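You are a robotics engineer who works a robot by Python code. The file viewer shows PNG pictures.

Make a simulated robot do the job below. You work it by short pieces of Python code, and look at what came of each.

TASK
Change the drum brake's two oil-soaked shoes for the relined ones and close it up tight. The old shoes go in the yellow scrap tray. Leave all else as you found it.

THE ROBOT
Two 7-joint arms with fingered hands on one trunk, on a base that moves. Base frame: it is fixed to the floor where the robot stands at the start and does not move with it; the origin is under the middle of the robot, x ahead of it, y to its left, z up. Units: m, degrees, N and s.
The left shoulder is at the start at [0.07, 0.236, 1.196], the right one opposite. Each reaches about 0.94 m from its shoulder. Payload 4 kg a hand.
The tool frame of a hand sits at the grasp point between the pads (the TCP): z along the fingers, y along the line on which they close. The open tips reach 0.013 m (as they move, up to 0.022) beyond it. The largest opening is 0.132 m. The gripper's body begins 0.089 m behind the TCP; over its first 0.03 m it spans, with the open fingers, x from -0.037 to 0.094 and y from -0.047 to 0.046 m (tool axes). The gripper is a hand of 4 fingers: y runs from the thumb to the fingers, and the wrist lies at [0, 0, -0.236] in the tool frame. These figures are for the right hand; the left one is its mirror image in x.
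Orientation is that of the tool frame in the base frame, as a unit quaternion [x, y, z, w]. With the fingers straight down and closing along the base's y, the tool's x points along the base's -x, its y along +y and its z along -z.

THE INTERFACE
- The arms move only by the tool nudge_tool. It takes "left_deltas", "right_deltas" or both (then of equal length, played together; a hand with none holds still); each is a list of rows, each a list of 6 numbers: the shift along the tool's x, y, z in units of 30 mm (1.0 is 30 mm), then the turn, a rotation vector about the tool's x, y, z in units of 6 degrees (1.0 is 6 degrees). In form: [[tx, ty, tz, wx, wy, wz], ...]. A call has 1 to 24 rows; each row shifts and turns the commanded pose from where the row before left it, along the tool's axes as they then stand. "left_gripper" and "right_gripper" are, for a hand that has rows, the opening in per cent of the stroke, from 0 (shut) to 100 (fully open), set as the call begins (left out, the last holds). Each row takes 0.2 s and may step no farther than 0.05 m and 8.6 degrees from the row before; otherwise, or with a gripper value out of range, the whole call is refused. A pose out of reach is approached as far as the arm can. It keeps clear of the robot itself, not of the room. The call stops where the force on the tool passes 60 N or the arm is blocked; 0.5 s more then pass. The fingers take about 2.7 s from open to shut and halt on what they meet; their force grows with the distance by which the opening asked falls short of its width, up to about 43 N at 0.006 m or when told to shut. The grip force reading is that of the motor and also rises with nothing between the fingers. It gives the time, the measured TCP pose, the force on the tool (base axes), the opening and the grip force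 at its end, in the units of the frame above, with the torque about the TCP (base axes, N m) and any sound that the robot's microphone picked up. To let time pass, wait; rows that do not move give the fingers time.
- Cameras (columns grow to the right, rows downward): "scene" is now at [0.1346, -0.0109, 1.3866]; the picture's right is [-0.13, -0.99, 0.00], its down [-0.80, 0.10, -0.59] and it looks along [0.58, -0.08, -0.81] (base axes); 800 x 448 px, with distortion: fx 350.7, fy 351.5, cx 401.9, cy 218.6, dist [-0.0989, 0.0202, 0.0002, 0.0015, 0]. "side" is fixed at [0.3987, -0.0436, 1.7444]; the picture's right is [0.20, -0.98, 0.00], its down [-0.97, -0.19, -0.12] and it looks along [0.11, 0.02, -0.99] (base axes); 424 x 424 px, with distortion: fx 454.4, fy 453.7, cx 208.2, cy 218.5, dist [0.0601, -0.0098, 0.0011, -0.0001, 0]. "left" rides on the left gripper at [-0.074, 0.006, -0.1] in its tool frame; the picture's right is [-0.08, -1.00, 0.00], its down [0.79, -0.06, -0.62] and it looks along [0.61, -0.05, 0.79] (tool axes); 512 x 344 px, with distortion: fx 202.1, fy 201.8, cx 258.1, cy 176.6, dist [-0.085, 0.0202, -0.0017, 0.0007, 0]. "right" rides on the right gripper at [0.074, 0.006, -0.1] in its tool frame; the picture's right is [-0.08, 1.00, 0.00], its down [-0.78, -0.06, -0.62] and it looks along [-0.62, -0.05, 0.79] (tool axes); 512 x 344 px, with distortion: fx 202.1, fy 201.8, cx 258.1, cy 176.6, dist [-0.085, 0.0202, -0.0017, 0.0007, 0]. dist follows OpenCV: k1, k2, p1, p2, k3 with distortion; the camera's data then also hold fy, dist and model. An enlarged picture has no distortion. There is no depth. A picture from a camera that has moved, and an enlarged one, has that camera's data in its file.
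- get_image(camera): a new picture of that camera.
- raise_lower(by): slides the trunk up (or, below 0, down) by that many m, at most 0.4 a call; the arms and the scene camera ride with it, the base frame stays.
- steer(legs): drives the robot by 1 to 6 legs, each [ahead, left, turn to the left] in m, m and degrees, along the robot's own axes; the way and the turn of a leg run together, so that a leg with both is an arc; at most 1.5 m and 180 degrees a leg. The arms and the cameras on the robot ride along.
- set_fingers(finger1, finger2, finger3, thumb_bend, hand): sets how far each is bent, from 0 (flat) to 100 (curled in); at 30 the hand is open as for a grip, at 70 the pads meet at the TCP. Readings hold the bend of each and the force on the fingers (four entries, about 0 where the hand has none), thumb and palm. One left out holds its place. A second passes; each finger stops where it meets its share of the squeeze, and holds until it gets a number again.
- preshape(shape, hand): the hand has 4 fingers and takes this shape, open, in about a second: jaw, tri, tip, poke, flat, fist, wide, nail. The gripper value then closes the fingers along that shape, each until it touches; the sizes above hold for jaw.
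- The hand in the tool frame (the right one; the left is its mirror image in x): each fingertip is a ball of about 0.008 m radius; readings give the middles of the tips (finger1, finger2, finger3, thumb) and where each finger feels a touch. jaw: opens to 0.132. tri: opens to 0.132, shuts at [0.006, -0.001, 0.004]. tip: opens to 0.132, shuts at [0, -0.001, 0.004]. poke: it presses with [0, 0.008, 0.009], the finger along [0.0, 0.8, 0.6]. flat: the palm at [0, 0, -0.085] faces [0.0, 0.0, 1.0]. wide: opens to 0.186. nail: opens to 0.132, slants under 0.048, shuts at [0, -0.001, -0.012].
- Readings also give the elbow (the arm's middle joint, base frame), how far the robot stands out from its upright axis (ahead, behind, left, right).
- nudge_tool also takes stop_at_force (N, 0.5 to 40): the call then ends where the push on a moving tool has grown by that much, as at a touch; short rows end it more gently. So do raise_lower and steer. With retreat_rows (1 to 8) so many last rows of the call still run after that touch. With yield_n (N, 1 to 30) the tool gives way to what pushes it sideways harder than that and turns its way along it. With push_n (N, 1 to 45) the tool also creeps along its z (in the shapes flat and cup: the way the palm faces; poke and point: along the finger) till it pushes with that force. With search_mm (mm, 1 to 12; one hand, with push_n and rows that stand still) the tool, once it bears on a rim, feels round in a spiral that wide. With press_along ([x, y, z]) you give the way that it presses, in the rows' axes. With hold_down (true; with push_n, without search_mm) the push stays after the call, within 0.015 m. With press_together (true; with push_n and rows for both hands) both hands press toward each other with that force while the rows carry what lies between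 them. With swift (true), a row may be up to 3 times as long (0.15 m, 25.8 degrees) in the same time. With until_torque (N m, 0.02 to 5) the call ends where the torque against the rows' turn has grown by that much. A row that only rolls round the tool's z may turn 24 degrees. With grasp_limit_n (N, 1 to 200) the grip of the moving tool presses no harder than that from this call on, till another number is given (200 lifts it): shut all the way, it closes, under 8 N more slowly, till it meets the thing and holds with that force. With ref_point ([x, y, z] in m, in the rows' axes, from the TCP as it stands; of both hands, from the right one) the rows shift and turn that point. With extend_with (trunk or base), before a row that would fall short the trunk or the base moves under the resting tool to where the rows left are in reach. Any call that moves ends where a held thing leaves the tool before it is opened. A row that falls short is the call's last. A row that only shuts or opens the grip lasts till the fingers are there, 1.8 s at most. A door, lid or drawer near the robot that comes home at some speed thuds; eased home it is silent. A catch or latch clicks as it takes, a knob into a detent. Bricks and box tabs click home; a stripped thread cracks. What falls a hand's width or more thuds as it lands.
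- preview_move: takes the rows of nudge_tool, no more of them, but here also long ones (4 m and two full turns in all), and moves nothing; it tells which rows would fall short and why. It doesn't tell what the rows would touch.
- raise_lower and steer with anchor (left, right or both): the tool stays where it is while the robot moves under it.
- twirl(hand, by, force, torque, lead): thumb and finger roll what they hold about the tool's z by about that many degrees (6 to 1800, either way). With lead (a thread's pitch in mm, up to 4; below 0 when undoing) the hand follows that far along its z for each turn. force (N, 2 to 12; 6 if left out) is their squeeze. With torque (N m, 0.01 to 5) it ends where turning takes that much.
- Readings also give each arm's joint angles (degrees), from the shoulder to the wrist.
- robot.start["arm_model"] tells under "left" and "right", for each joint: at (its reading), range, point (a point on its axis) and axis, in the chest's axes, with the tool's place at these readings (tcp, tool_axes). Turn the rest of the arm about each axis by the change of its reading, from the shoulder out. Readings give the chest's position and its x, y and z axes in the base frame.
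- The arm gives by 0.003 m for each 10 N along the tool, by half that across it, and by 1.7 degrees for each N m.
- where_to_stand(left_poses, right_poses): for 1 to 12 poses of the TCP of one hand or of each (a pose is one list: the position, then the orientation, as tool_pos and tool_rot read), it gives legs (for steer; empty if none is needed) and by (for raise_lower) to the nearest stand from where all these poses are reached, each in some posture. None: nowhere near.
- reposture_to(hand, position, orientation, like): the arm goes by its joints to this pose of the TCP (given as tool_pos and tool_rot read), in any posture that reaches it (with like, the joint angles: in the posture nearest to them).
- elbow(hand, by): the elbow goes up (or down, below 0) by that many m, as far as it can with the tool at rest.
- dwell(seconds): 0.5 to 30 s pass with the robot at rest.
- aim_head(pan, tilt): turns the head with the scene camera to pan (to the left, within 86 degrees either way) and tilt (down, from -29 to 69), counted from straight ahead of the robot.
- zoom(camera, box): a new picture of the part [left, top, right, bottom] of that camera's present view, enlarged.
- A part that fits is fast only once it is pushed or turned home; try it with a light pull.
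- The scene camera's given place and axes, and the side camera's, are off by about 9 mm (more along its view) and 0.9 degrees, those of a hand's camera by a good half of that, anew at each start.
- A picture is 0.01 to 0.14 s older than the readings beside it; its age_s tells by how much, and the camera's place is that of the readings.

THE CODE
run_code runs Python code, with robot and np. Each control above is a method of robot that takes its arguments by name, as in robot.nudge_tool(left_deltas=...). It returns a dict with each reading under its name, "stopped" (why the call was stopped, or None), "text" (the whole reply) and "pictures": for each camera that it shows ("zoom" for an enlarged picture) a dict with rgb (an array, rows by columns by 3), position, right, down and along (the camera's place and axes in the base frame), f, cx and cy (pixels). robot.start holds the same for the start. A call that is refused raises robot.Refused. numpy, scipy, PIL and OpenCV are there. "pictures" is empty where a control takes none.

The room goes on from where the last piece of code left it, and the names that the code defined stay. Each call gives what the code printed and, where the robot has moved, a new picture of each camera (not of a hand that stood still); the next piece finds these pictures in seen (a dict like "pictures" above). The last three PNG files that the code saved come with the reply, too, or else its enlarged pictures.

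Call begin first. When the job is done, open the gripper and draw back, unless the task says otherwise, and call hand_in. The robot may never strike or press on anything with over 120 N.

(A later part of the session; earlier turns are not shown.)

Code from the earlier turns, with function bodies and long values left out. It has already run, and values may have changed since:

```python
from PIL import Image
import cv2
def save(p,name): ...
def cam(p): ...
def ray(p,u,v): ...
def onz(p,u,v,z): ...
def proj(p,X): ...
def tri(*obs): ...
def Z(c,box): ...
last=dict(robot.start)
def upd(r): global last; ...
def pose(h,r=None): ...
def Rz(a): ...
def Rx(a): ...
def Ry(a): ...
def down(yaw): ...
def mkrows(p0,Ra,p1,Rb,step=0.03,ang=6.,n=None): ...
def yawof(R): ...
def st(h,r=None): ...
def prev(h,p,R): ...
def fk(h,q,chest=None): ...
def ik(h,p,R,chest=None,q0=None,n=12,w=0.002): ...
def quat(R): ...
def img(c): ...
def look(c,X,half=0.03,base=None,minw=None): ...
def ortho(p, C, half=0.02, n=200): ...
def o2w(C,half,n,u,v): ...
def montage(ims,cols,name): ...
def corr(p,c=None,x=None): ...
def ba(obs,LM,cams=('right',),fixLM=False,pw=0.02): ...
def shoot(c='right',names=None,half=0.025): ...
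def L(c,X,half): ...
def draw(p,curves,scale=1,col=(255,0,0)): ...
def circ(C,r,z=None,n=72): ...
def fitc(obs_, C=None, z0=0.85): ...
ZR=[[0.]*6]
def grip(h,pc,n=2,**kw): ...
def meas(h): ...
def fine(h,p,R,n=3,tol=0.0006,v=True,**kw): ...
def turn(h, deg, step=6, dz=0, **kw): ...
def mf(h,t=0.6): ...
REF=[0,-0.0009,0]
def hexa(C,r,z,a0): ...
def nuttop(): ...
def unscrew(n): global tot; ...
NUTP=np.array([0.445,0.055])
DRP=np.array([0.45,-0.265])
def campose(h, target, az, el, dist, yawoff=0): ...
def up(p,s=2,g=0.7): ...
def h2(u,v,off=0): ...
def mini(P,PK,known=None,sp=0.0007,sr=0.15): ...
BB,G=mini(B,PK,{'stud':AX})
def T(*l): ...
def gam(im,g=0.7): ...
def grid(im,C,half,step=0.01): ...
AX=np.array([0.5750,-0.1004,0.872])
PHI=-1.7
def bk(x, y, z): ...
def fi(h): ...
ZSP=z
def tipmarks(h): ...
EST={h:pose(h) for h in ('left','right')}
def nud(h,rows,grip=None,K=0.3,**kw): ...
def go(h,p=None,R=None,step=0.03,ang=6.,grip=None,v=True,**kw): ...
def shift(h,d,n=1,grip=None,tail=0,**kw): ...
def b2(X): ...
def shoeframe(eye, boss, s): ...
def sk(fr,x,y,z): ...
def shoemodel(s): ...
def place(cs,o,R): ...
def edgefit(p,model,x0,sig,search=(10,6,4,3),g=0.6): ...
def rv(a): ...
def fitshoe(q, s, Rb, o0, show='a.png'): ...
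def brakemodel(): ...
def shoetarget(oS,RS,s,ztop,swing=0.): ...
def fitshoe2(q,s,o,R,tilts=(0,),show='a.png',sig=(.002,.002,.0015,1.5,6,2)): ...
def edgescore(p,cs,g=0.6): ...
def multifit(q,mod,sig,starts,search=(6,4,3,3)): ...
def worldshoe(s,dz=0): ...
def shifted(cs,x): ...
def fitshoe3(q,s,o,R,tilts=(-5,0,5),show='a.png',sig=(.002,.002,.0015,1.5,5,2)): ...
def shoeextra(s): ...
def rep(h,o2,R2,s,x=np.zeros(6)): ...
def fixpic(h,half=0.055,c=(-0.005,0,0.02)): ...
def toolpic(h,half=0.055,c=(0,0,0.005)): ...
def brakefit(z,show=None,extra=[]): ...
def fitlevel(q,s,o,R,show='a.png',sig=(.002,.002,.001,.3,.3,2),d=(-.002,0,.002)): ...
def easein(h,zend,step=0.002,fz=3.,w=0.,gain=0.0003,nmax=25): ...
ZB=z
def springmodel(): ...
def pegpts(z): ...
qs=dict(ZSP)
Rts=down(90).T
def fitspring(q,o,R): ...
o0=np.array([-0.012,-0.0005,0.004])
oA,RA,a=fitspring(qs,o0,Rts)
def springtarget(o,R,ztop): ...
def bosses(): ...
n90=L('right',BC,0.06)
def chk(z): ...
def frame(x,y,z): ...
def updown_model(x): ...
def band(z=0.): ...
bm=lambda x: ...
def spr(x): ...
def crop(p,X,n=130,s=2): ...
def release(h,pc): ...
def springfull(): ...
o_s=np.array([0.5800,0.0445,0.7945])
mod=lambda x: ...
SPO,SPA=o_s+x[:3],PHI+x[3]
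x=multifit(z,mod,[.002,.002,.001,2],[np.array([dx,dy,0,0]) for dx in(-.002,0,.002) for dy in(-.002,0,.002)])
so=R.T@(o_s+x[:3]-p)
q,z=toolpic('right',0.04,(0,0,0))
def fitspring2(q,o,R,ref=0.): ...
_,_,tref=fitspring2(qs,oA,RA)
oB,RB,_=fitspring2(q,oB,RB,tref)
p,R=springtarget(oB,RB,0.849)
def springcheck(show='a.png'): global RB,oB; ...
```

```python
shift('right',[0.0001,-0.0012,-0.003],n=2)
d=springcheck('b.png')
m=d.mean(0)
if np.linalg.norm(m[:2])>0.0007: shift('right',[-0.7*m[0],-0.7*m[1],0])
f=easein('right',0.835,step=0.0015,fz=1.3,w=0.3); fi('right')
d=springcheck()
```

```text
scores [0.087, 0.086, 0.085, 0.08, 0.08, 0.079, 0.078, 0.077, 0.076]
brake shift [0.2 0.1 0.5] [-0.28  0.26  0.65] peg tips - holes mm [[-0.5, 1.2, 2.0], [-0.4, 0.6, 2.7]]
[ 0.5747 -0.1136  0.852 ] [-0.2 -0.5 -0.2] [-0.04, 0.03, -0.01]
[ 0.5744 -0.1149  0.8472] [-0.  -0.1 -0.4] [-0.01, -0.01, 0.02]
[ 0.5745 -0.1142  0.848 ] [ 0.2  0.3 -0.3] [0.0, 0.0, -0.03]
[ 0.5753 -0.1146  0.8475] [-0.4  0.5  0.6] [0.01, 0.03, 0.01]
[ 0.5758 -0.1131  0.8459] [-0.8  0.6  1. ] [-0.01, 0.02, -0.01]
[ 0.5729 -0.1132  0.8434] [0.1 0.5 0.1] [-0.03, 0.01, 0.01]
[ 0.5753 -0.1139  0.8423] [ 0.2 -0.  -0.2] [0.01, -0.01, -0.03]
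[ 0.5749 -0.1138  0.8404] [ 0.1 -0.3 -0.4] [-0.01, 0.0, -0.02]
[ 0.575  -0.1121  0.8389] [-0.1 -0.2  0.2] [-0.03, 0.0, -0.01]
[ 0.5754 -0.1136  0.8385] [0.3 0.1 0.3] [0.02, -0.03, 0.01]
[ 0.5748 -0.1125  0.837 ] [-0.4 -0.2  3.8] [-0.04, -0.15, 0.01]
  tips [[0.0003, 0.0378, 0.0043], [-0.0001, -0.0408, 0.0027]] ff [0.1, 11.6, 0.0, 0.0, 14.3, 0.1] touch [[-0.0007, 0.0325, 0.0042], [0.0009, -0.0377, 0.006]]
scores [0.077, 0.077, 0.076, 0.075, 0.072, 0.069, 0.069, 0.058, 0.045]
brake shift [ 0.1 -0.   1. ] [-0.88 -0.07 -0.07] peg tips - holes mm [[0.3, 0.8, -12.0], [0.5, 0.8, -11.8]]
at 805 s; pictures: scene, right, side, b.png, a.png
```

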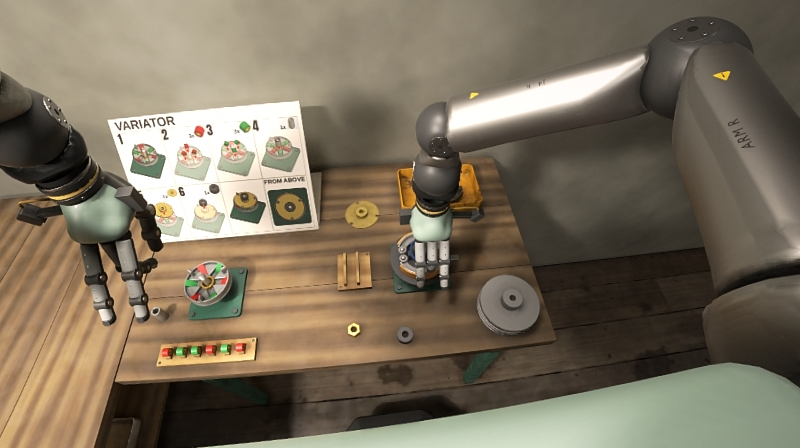

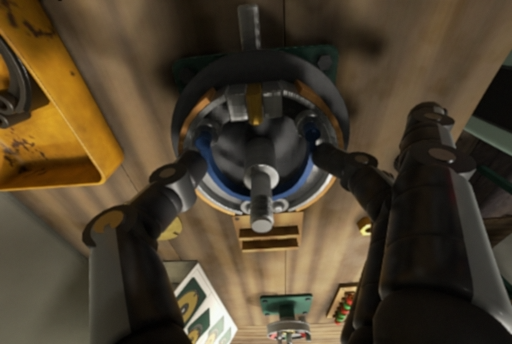

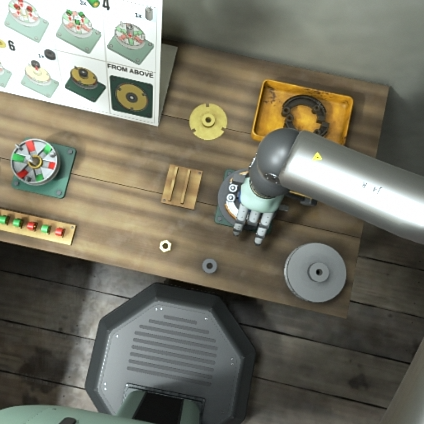

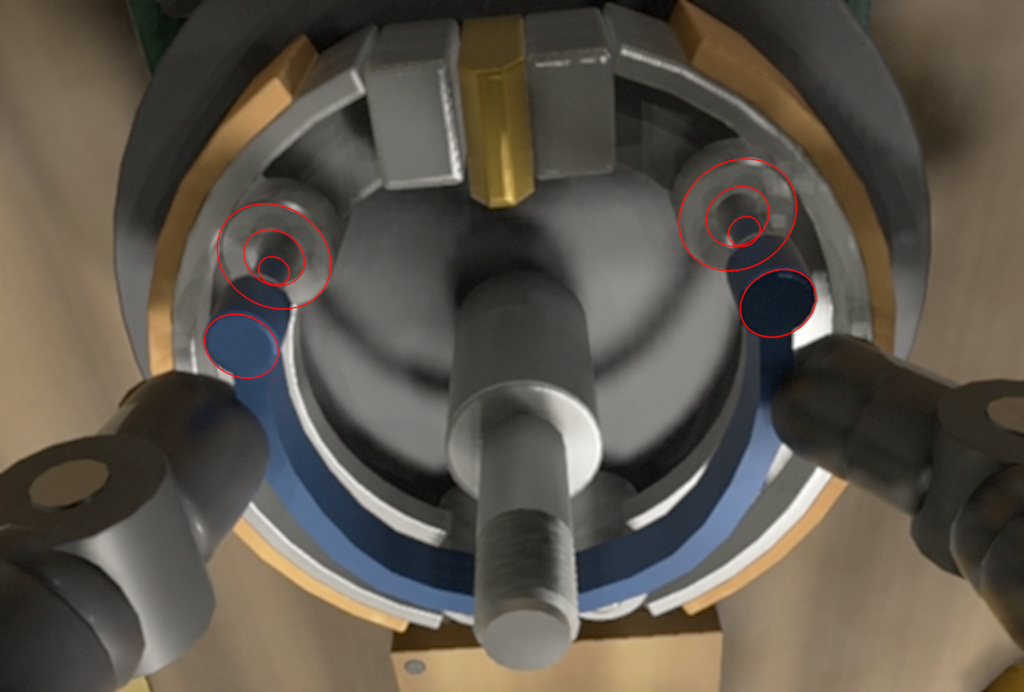

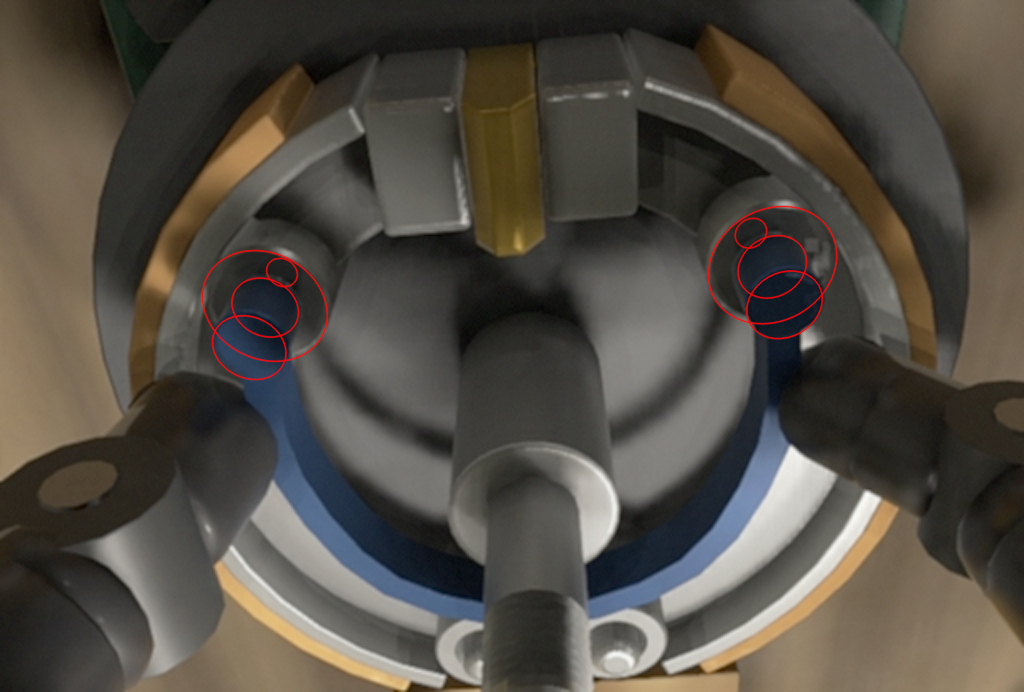

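```python
print(st('right')); print(fi('right'))
print(G, NUTP, DRP, REF, ZR)
```

```text
right p [ 0.5748 -0.1125  0.837 ] yaw 87.6 z [ 0.0058  0.0055 -1.    ] F [-0.6, -0.5, 3.6] M [0.01, -0.14, 0.0] gap 0.0616 gf 12.2 stop None
None
  tips [[0.0003, 0.0378, 0.0043], [-0.0001, -0.0408, 0.0027]] ff [0.0, 11.5, 0.0, 0.0, 14.2, 0.1] touch [[0.0003, 0.033, 0.0051], [0.0006, -0.0366, 0.0068]]
None
{'pegF': array([ 0.6049, -0.1274,  0.8333]), 'pegN': array([ 0.5436, -0.1256,  0.8333]), 'pinF': array([ 0.5863, -0.0622,  0.8274]), 'pinN': array([ 0.5654, -0.0616,  0.8275]), 'stud': array([ 0.575 , -0.1004,  0.872 ])} [0.445 0.055] [ 0.45  -0.265] [0, -0.0009, 0] [[0.0, 0.0, 0.0, 0.0, 0.0, 0.0]]
at 805 s; pictures: none, as the robot has not moved
```

```python
shift('right',[0,0,0.0007],n=2); st('right'); fi('right')
release('right',68); st('right'); fi('right')
print(mf('right'))
```

```text
right p [ 0.5748 -0.1124  0.8371] yaw 87.6 z [ 0.0029  0.0056 -1.    ] F [0.1, 0.0, 2.3] M [0.01, -0.13, 0.01] gap 0.0616 gf 11.5 stop None
  tips [[0.0003, 0.0378, 0.0043], [-0.0001, -0.0408, 0.0027]] ff [0.0, 11.5, 0.0, 0.0, 13.4, 0.1] touch [[-0.0005, 0.0325, 0.0052], [0.0006, -0.0359, 0.0057]]
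released 0.0907 [0.1, 0.1, 0.0, 0.0, 0.1, 0.1]
right p [ 0.5753 -0.1128  0.8366] yaw 87.7 z [-0.0013  0.0043 -1.    ] F [0.0, 0.8, 0.8] M [0.02, -0.01, 0.02] gap 0.0907 gf 0.1 stop None
  tips [[0.0004, 0.0528, 0.0048], [0.0, -0.0548, 0.004]] ff [0.1, 0.1, 0.0, 0.0, 0.1, 0.1] touch [[-0.0005, 0.0325, 0.0052], [0.0006, -0.0359, 0.0057]]
[0.32 0.01 0.23]
at 810 s; pictures: scene, right, side
```

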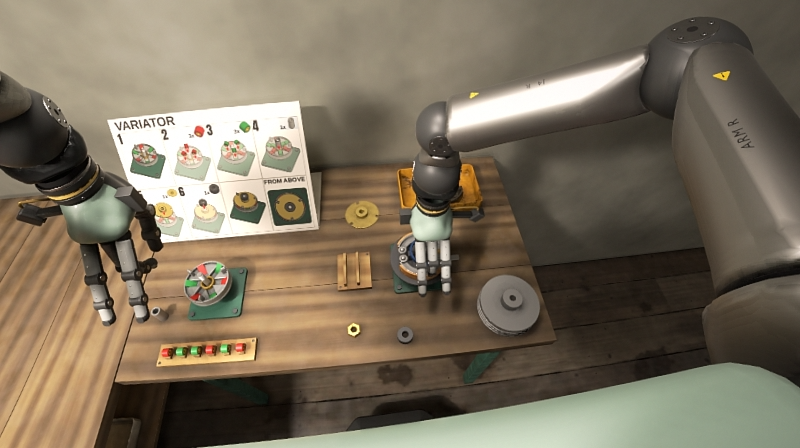

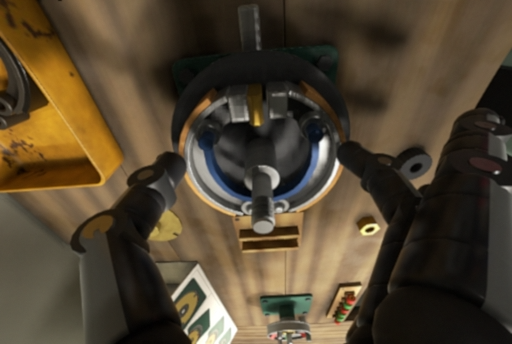

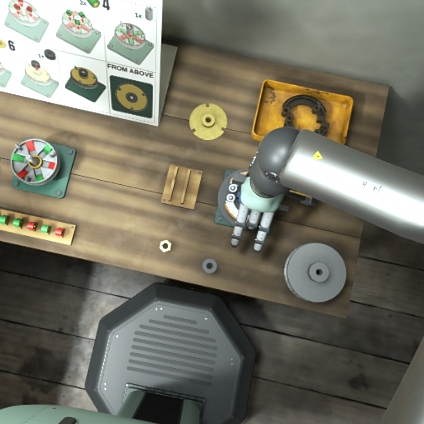

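```python
shift('right',[0,0,0.02],n=4,stop_at_force=4); st('right'); fi('right')
shift('right',[0,0,0.03],n=3,stop_at_force=4); st('right')
z=L('right',[AX[0],AX[1],0.83],0.075)
save(chk(z),'a.png')
```

```text
right p [ 0.5741 -0.1144  0.8574] yaw 87.6 z [ 0.0016  0.007  -1.    ] F [0.6, 0.7, 0.4] M [0.0, 0.03, 0.01] gap 0.0907 gf 0.2 stop None
  tips [[0.0004, 0.0528, 0.0048], [0.0, -0.0548, 0.004]] ff [0.0, 0.1, 0.0, 0.0, 0.0, 0.0] touch [[-0.0005, 0.0325, 0.0052], [0.0006, -0.0359, 0.0057]]
right p [ 0.5754 -0.1139  0.8879] yaw 87.6 z [ 0.0016  0.007  -1.    ] F [-0.7, 0.2, 1.0] M [0.01, -0.01, 0.0] gap 0.0907 gf 0.0 stop None
scores [0.123, 0.123, 0.123, 0.123, 0.123, 0.123, 0.123, 0.123, 0.102]
Traceback (most recent call last):
  File "code103", line 4, in <module>
    save(chk(z),'a.png')
    ~~~~^^^^^^^^^^^^^^^^
  File "code1", line 4, in save
    Image.fromarray(np.asarray(p['rgb']).astype(np.uint8)).save(name)
                               ~^^^^^^^
IndexError: only integers, slices (`:`), ellipsis (`...`), numpy.newaxis (`None`) and integer or boolean arrays are valid indices
at 812 s; pictures: scene, right, side, 1140_zoom.png
```

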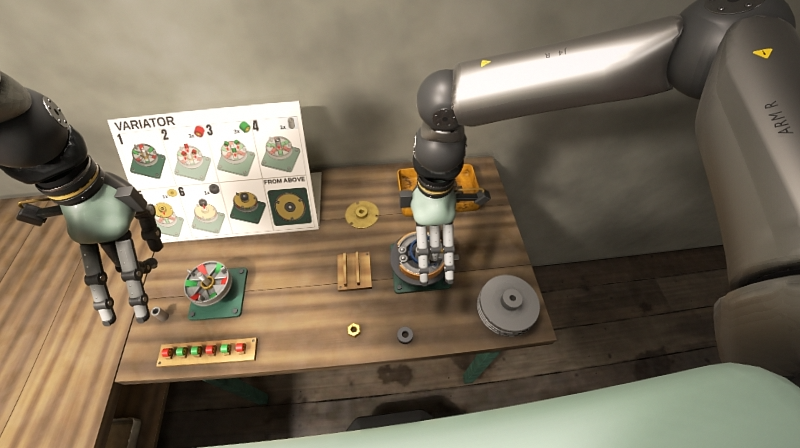

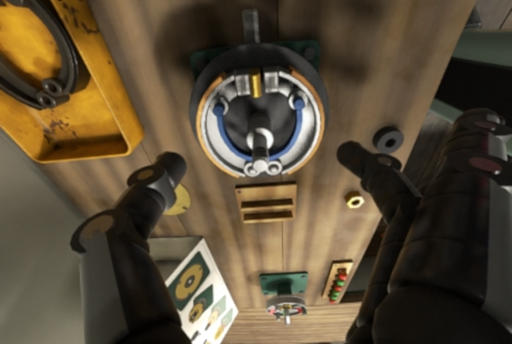

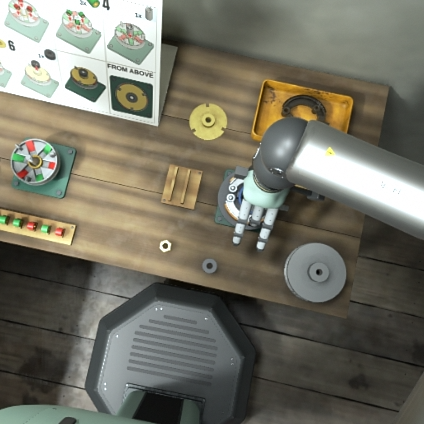

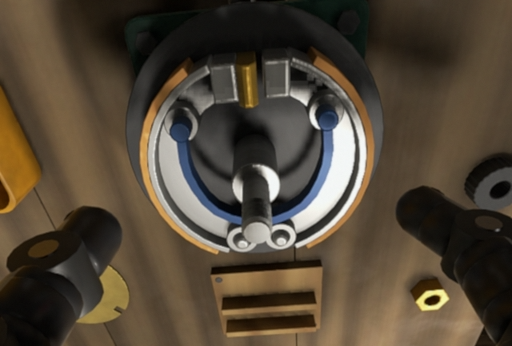

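```python
a=chk(z)
Image.fromarray(np.asarray(a).astype(np.uint8)).save('a.png')
```

```text
scores [0.123, 0.123, 0.123, 0.123, 0.123, 0.123, 0.123, 0.123, 0.102]
at 812 s; pictures: a.png
```

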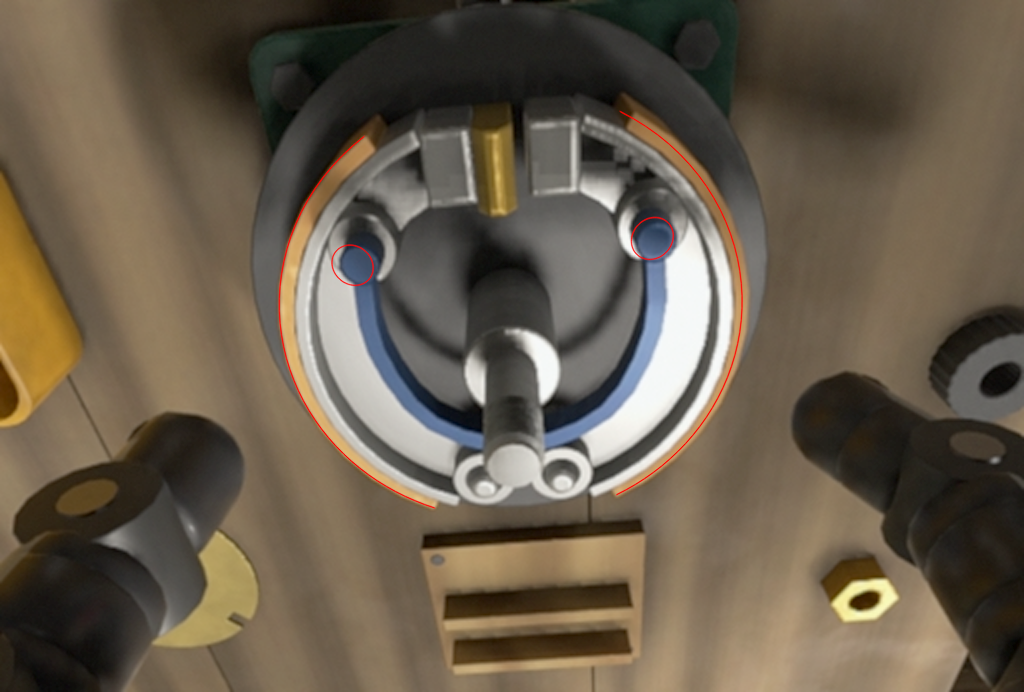

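```python
import os
montage([gam(cv2.resize(v['rgb'],None,fx=1.5,fy=1.5,interpolation=cv2.INTER_CUBIC),0.7) for v in (ZSP,z,ZB,n90)],2,'a.png')
print(len(os.listdir('pics')), sorted(os.listdir('pics'))[:10])
```

```text
1596 ['000_left.json', '000_left.png', '000_right.json', '000_right.png', '000_scene.json', '000_scene.png', '000_side.json', '000_side.png', '001_left.json', '001_left.png']
at 812 s; pictures: a.png
```

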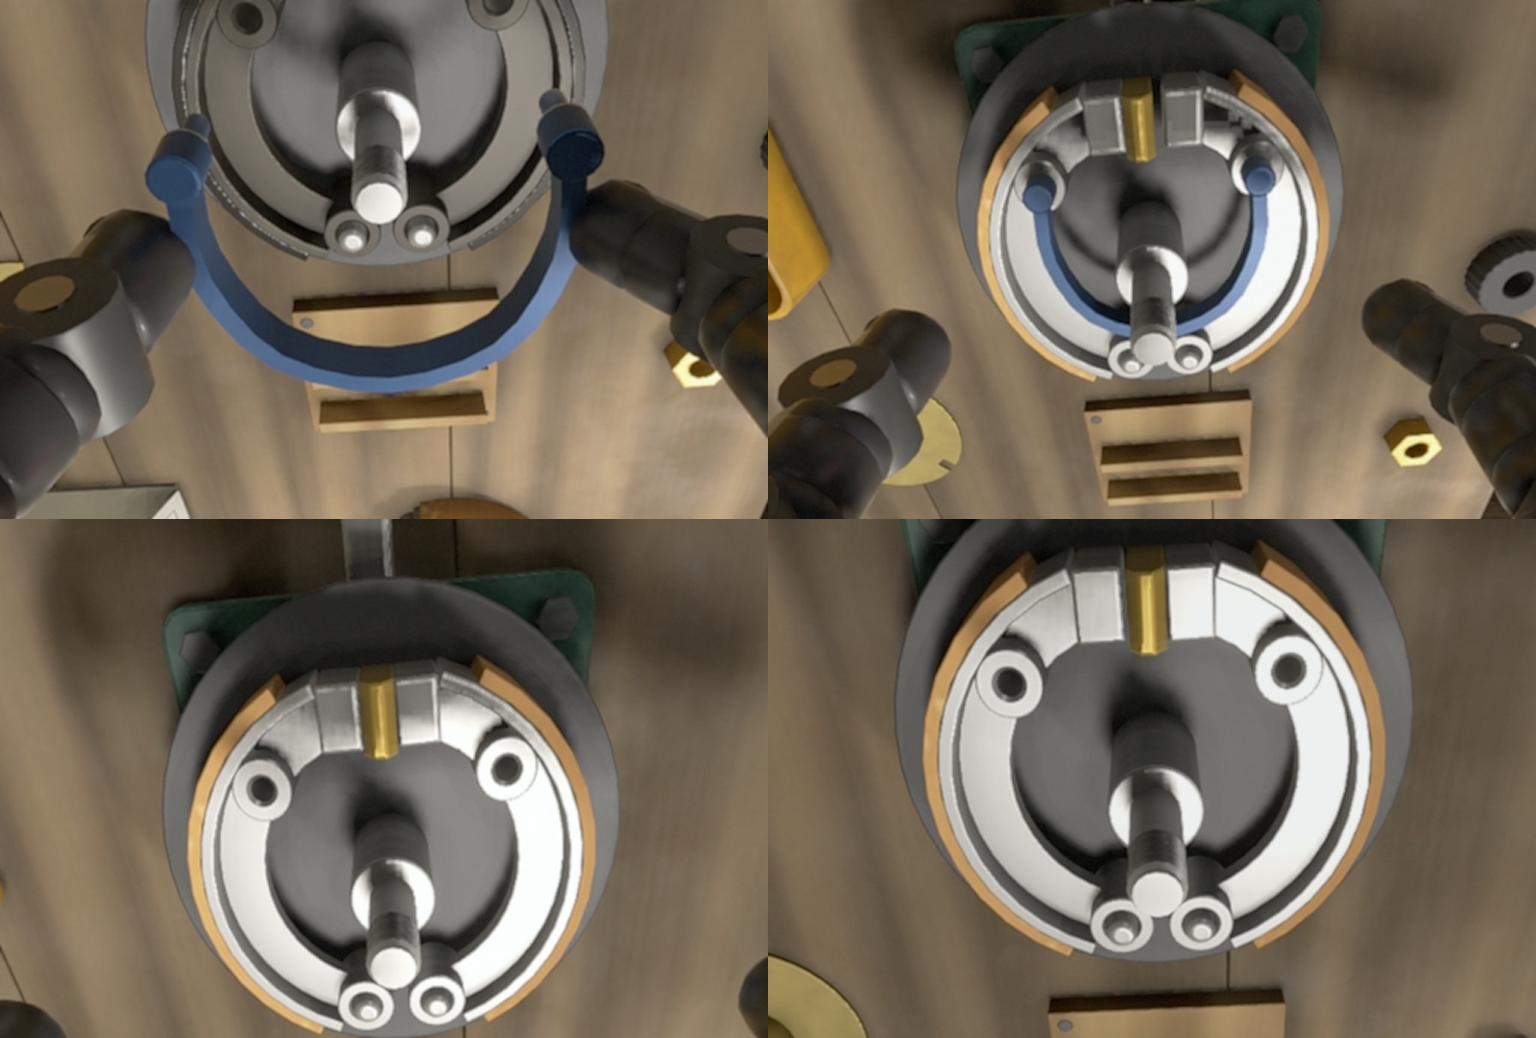

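```python
grip('right',100,3)
go('right',[0.5755,-0.110,0.85],down(88.3),step=0.015)
go('right',[0.5755,-0.110,0.825],down(88.3),step=0.006,stop_at_force=4); fi('right')
grip('right',88,3,grasp_limit_n=3); st('right'); fi('right')
grip('right',72,6,grasp_limit_n=3); meas('right'); st('right'); fi('right')
z=L('right',[AX[0],AX[1]-0.01,0.82],0.07); Image.fromarray(gam(up(z['rgb'],2) if False else cv2.resize(z['rgb'],None,fx=2,fy=2,interpolation=cv2.INTER_CUBIC))).save('a.png')
```

```text
right p [ 0.5745 -0.1103  0.8499] yaw 88.2 z [-0.0027  0.0057 -1.    ] F [0.0, 0.3, 0.7] M [-0.01, 0.02, -0.01] gap 0.1318 gf 0.1 stop None
right p [ 0.5753 -0.11    0.8226] yaw 88.2 z [ 0.0013 -0.0071 -1.    ] F [1.0, -0.2, 0.1] M [0.0, 0.04, 0.02] gap 0.1318 gf 0.0 stop None
  tips [[0.0007, 0.0738, 0.0056], [0.0004, -0.075, 0.0047]] ff [0.0, 0.1, 0.1, 0.0, 0.1, 0.0] touch [[-0.0005, 0.0325, 0.0052], [0.0006, -0.0359, 0.0057]]
right p [ 0.5755 -0.1102  0.8226] yaw 88.2 z [ 0.0013 -0.0071 -1.    ] F [0.0, -0.2, -0.7] M [-0.01, -0.01, -0.02] gap 0.115 gf 0.1 stop None
  tips [[-0.0001, 0.0649, 0.0057], [0.0006, -0.0672, 0.0033]] ff [0.0, 0.1, 0.0, 0.1, 0.0, 0.0] touch [[-0.0005, 0.0325, 0.0052], [0.0006, -0.0359, 0.0057]]
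right p [ 0.5755 -0.1102  0.8226] yaw 88.2 z [ 0.0013 -0.0071 -1.    ] F [-1.8, -1.1, -0.3] M [0.02, -0.01, 0.02] gap 0.1045 gf 2.8 stop None
  tips [[-0.0003, 0.0601, 0.0046], [-0.0004, -0.0601, 0.0045]] ff [0.0, 2.4, 0.0, 0.1, 2.3, 0.0] touch [[-0.0008, 0.0534, 0.0059], [-0.0009, -0.0514, 0.0027]]
at 827 s; pictures: scene, right, side, a.png
```

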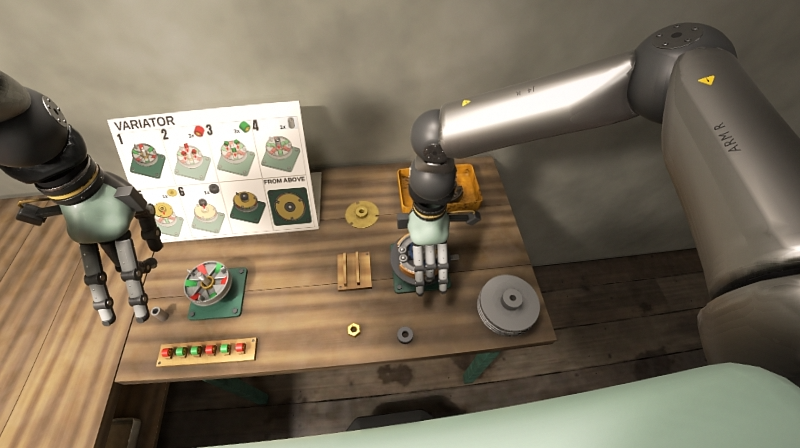

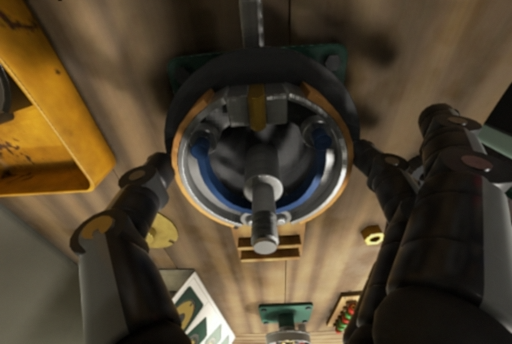

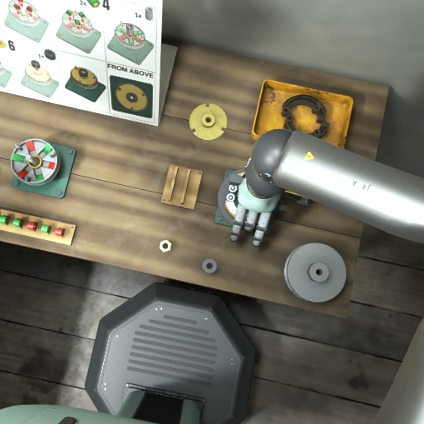

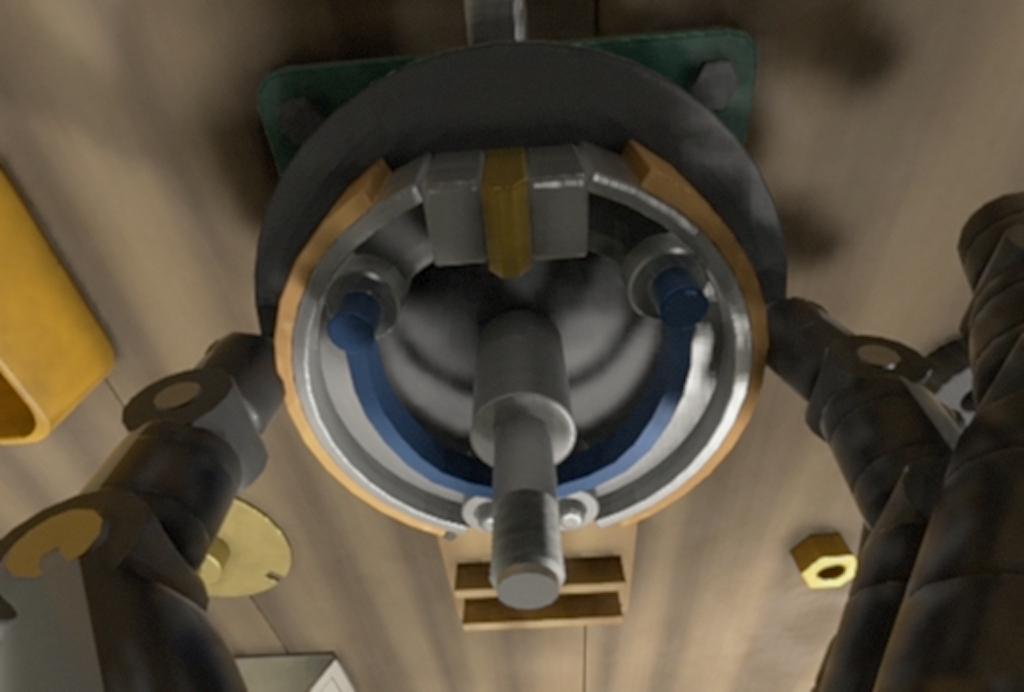

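```python
grip('right',100,4); meas('right'); st('right'); fi('right')
assert max(last['right_finger forces'])<0.8
shift('right',[0,0,0.03],n=4,stop_at_force=4)
go('right',[AX[0],-0.114,0.92],down(88.3),step=0.015)
a1=L('right',[AX[0],AX[1],0.83],0.06)
go('right',[AX[0],AX[1]-0.11,0.92],Rx(20)@down(90),step=0.02)
go('right',[AX[0],AX[1]-0.11,0.88],Rx(20)@down(90),step=0.01,stop_at_force=5)
a2=L('right',[AX[0],AX[1],0.825],0.055)
montage([cv2.resize(v,None,fx=.75,fy=.75) for v in (chk(a1),chk(a2))]+[gam(cv2.resize(v['rgb'],None,fx=1.5,fy=1.5,interpolation=cv2.INTER_CUBIC),0.75) for v in (a1,a2)],2,'a.png')
```

```text
right p [ 0.5755 -0.1101  0.8227] yaw 88.2 z [ 0.0013 -0.0071 -1.    ] F [0.5, 0.1, -0.7] M [-0.01, -0.01, 0.0] gap 0.1314 gf 0.1 stop None
  tips [[-0.0002, 0.0741, 0.0052], [-0.0006, -0.0757, 0.0034]] ff [0.0, 0.0, 0.1, 0.0, 0.0, 0.0] touch [[-0.0008, 0.0534, 0.0059], [-0.0009, -0.0514, 0.0027]]
right p [ 0.574  -0.1152  0.9197] yaw 88.5 z [ 0.0028 -0.     -1.    ] F [-1.0, 0.3, 0.1] M [-0.02, -0.02, -0.02] gap 0.1314 gf 0.0 stop None
right p [ 0.5749 -0.2095  0.9202] yaw 90.0 z [-0.0014  0.3493 -0.937 ] F [-0.8, -0.6, 0.0] M [-0.04, -0.04, -0.01] gap 0.1314 gf 0.1 stop None
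right p [ 0.5759 -0.2113  0.8809] yaw 90.0 z [-0.0028  0.348  -0.9375] F [-0.3, 0.5, -0.5] M [0.0, 0.06, 0.01] gap 0.1314 gf 0.0 stop None
scores [0.134, 0.134, 0.134, 0.134, 0.134, 0.134, 0.133, 0.133, 0.102]
scores [0.091, 0.086, 0.085, 0.085, 0.085, 0.084, 0.083, 0.08, 0.077]
at 839 s; pictures: scene, right, side, a.png
```

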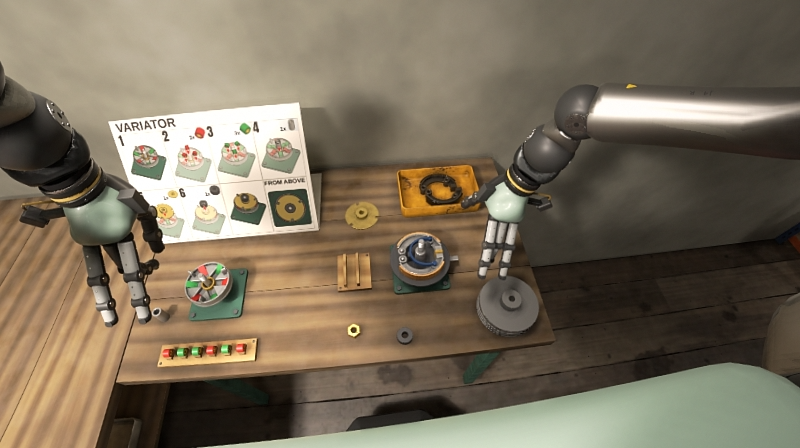

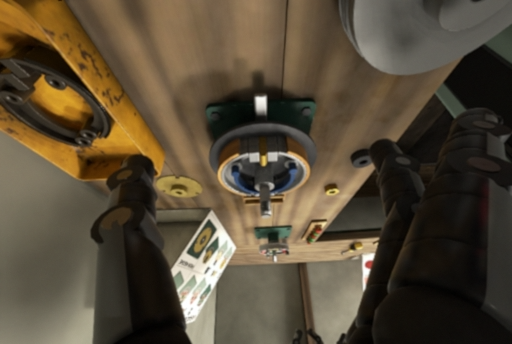

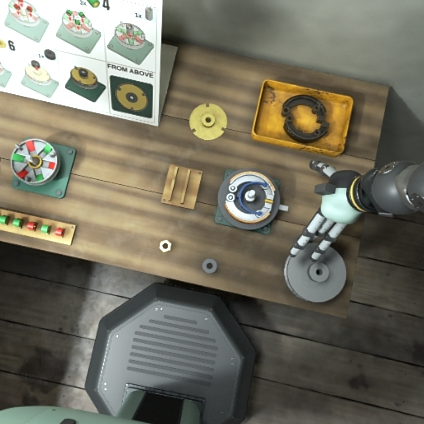

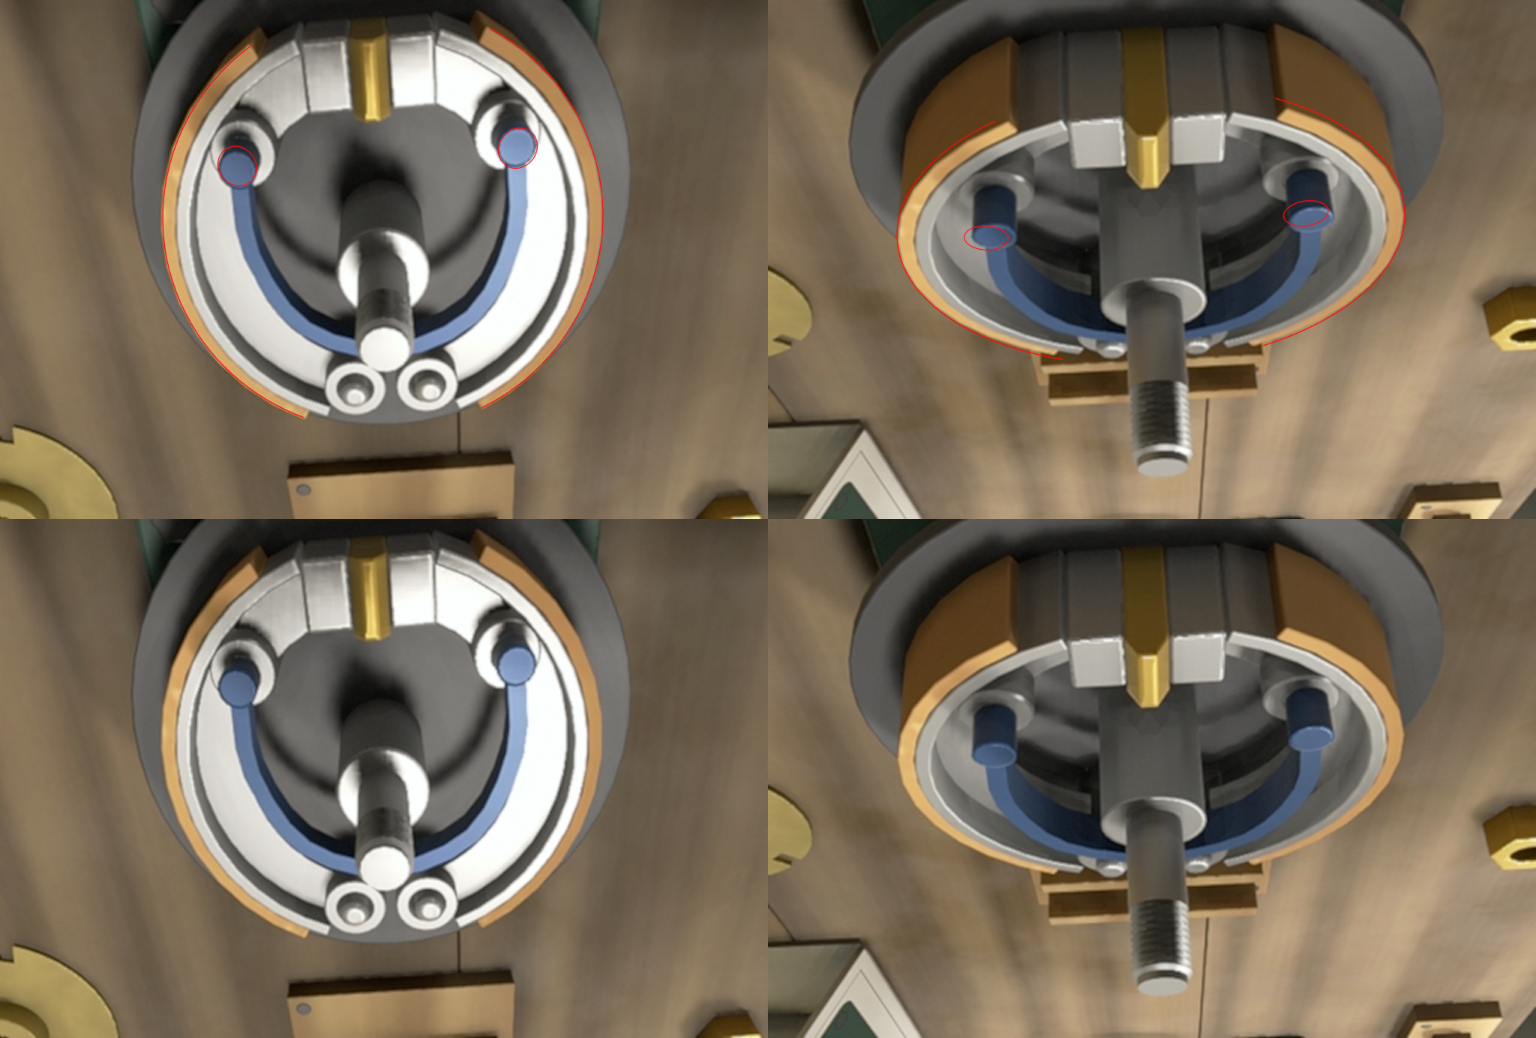

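```python
go('right',[AX[0],AX[1]-0.11,0.96],Rx(20)@down(90),step=0.02)
print(prev('right',[AX[0]-0.10,AX[1],0.96],Ry(-20)@down(0)))
go('right',[AX[0]-0.10,AX[1],0.96],Ry(-20)@down(0),step=0.02)
go('right',[AX[0]-0.10,AX[1],0.88],Ry(-20)@down(0),step=0.01,stop_at_force=5)
a3=L('right',[AX[0],AX[1],0.825],0.06)
montage([cv2.resize(chk(a3),None,fx=.75,fy=.75), gam(cv2.resize(a3['rgb'],None,fx=1.5,fy=1.5,interpolation=cv2.INTER_CUBIC),0.75)],2,'a.png')
```

```text
right p [ 0.575  -0.211   0.9612] yaw 89.9 z [ 0.0002  0.3399 -0.9405] F [-1.0, 0.0, -1.0] M [0.03, 0.0, 0.0] gap 0.1314 gf 0.1 stop None
every row is in reach
right fingertips at the last pose, as now bent (base frame): [[0.449, 0.002, 0.963], [0.476, -0.026, 0.954], [0.492, 0.003, 0.978], [0.476, -0.176, 0.955]]
right p [ 0.4757 -0.1004  0.96  ] yaw -0.1 z [ 0.3445 -0.0003 -0.9388] F [-0.1, 0.1, -0.7] M [0.0, 0.01, -0.02] gap 0.1314 gf 0.1 stop None
right p [ 0.474  -0.0998  0.8795] yaw 0.0 z [ 0.3426  0.     -0.9395] F [0.3, -1.2, -0.6] M [-0.02, -0.02, -0.03] gap 0.1314 gf 0.1 stop None
scores [0.11, 0.11, 0.11, 0.109, 0.109, 0.108, 0.108, 0.108, 0.08]
at 848 s; pictures: scene, right, side, a.png
```

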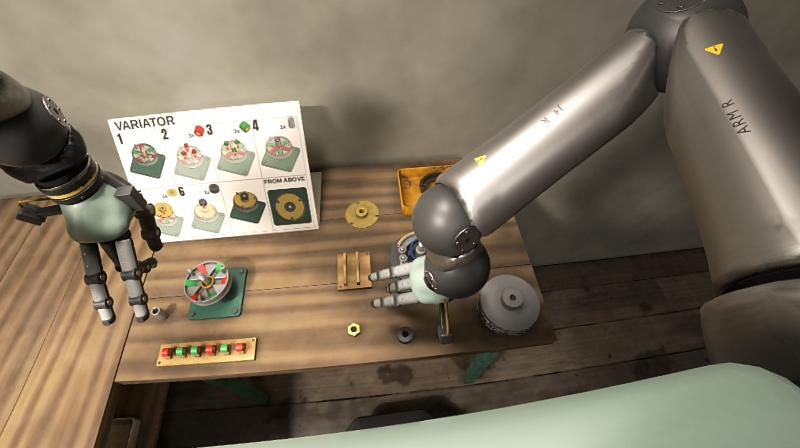

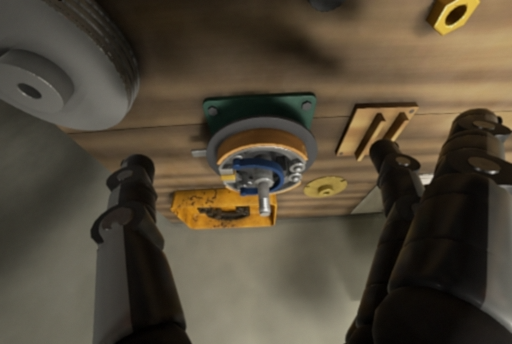

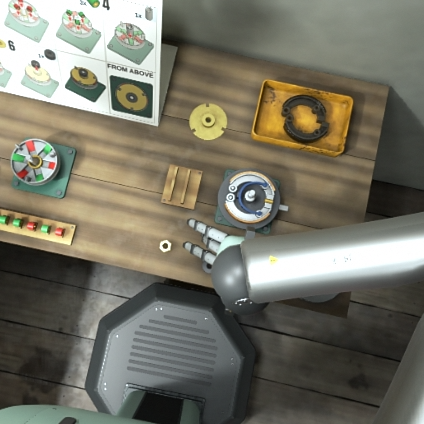

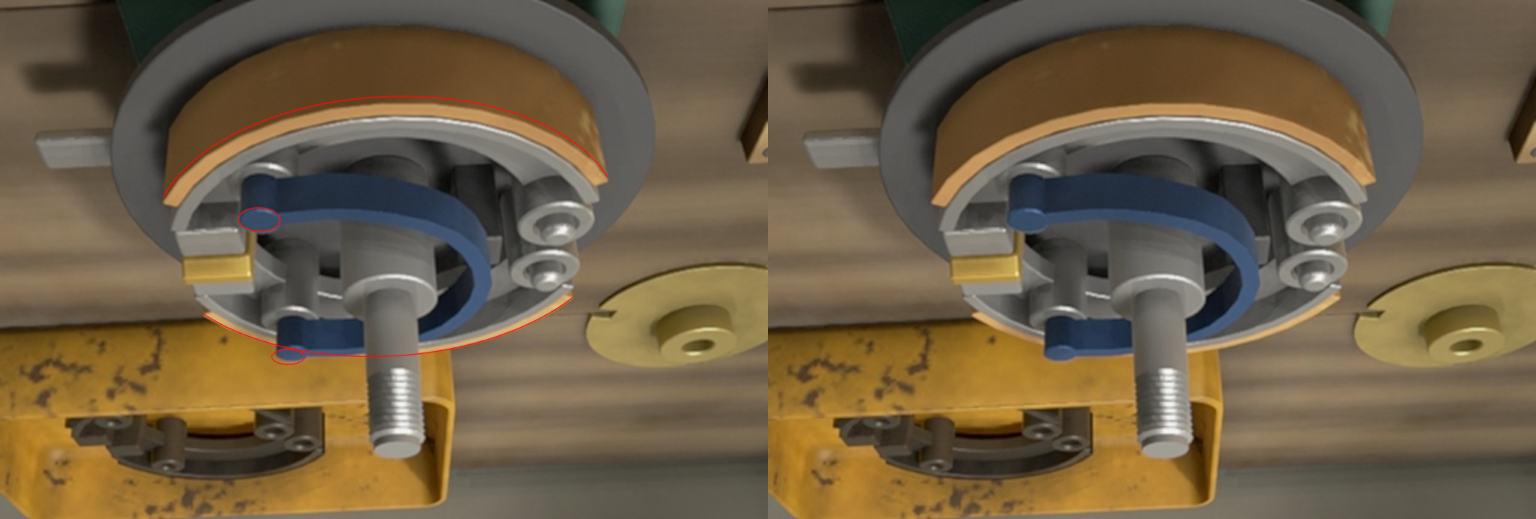

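```python
go('right',[AX[0]-0.10,AX[1],0.96],Ry(-20)@down(0),step=0.02)
print(prev('right',[0.45,-0.267,0.93],down(0)))
print(prev('right',[0.45,-0.267,0.812],down(0)))
```

```text
right p [ 0.473  -0.0999  0.9601] yaw 0.0 z [ 0.3426  0.     -0.9395] F [-0.6, 0.9, 0.9] M [-0.02, 0.03, 0.02] gap 0.1314 gf 0.1 stop None
every row is in reach
right fingertips at the last pose, as now bent (base frame): [[0.428, -0.165, 0.942], [0.451, -0.193, 0.925], [0.474, -0.164, 0.942], [0.452, -0.343, 0.926]]
every row is in reach
right fingertips at the last pose, as now bent (base frame): [[0.428, -0.165, 0.824], [0.451, -0.193, 0.807], [0.474, -0.164, 0.824], [0.452, -0.343, 0.808]]
at 850 s; pictures: scene, right, side
```

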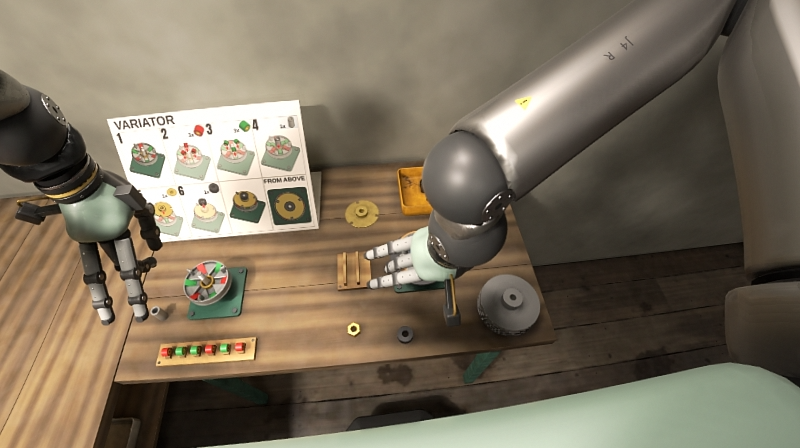

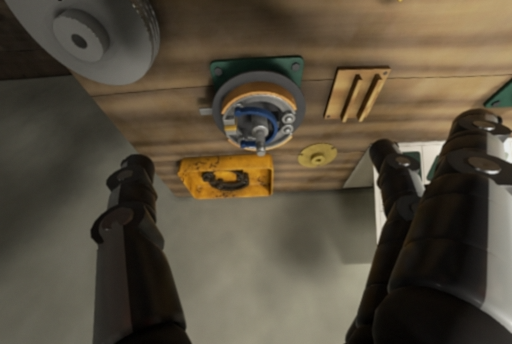

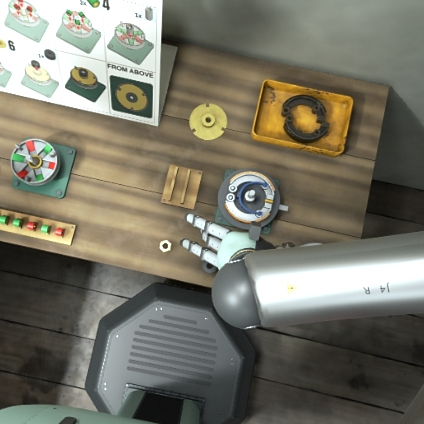

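```python
go('right',[AX[0],AX[1],0.96],down(0),step=0.02)
upd(robot.preshape(shape='jaw',hand='right')); EST['right']=pose('right')
grip('right',60,3,grasp_limit_n=30)
go('right',[AX[0],AX[1],0.905],down(0),step=0.01,stop_at_force=5)
res=[]
def modb(x): return shifted(brakemodel()[:3]+worldshoe(-1)[:2]+worldshoe(1)[:2],x)
q,zw=toolpic('right',0.06,(0,0,0.06))
x=multifit(zw,modb,[.002,.002,.002,.2,.2,.3],[np.array([dx,dy,0,0,0,0]) for dx in(-.0015,0,.0015) for dy in(-.0015,0,.0015)])
print(x.round(4)); st('right')
Image.fromarray(gam(draw(zw,shifted(brakemodel(),x),2))).save('a.png')
```

```text
right p [ 0.5747 -0.0972  0.9608] yaw 0.1 z [-0.006 -0.    -1.   ] F [0.0, -0.7, -0.3] M [-0.01, 0.0, 0.01] gap 0.1314 gf 0.0 stop None
right p [ 0.5767 -0.104   0.9041] yaw 0.1 z [-0.002  0.002 -1.   ] F [0.0, 0.6, 0.4] M [0.01, -0.01, 0.01] gap 0.0791 gf 0.0 stop None
scores [0.121, 0.121, 0.12, 0.12, 0.12, 0.12, 0.12, 0.12, 0.085]
[ 0.0009 -0.0001  0.0002 -0.3209  0.4608 -0.8972]
right p [ 0.5765 -0.1039  0.904 ] yaw 0.1 z [-0.002 -0.    -1.   ] F [0.5, -0.6, 0.3] M [0.01, 0.0, 0.01] gap 0.0791 gf 0.0 stop None
at 858 s; pictures: scene, right, side, a.png
```

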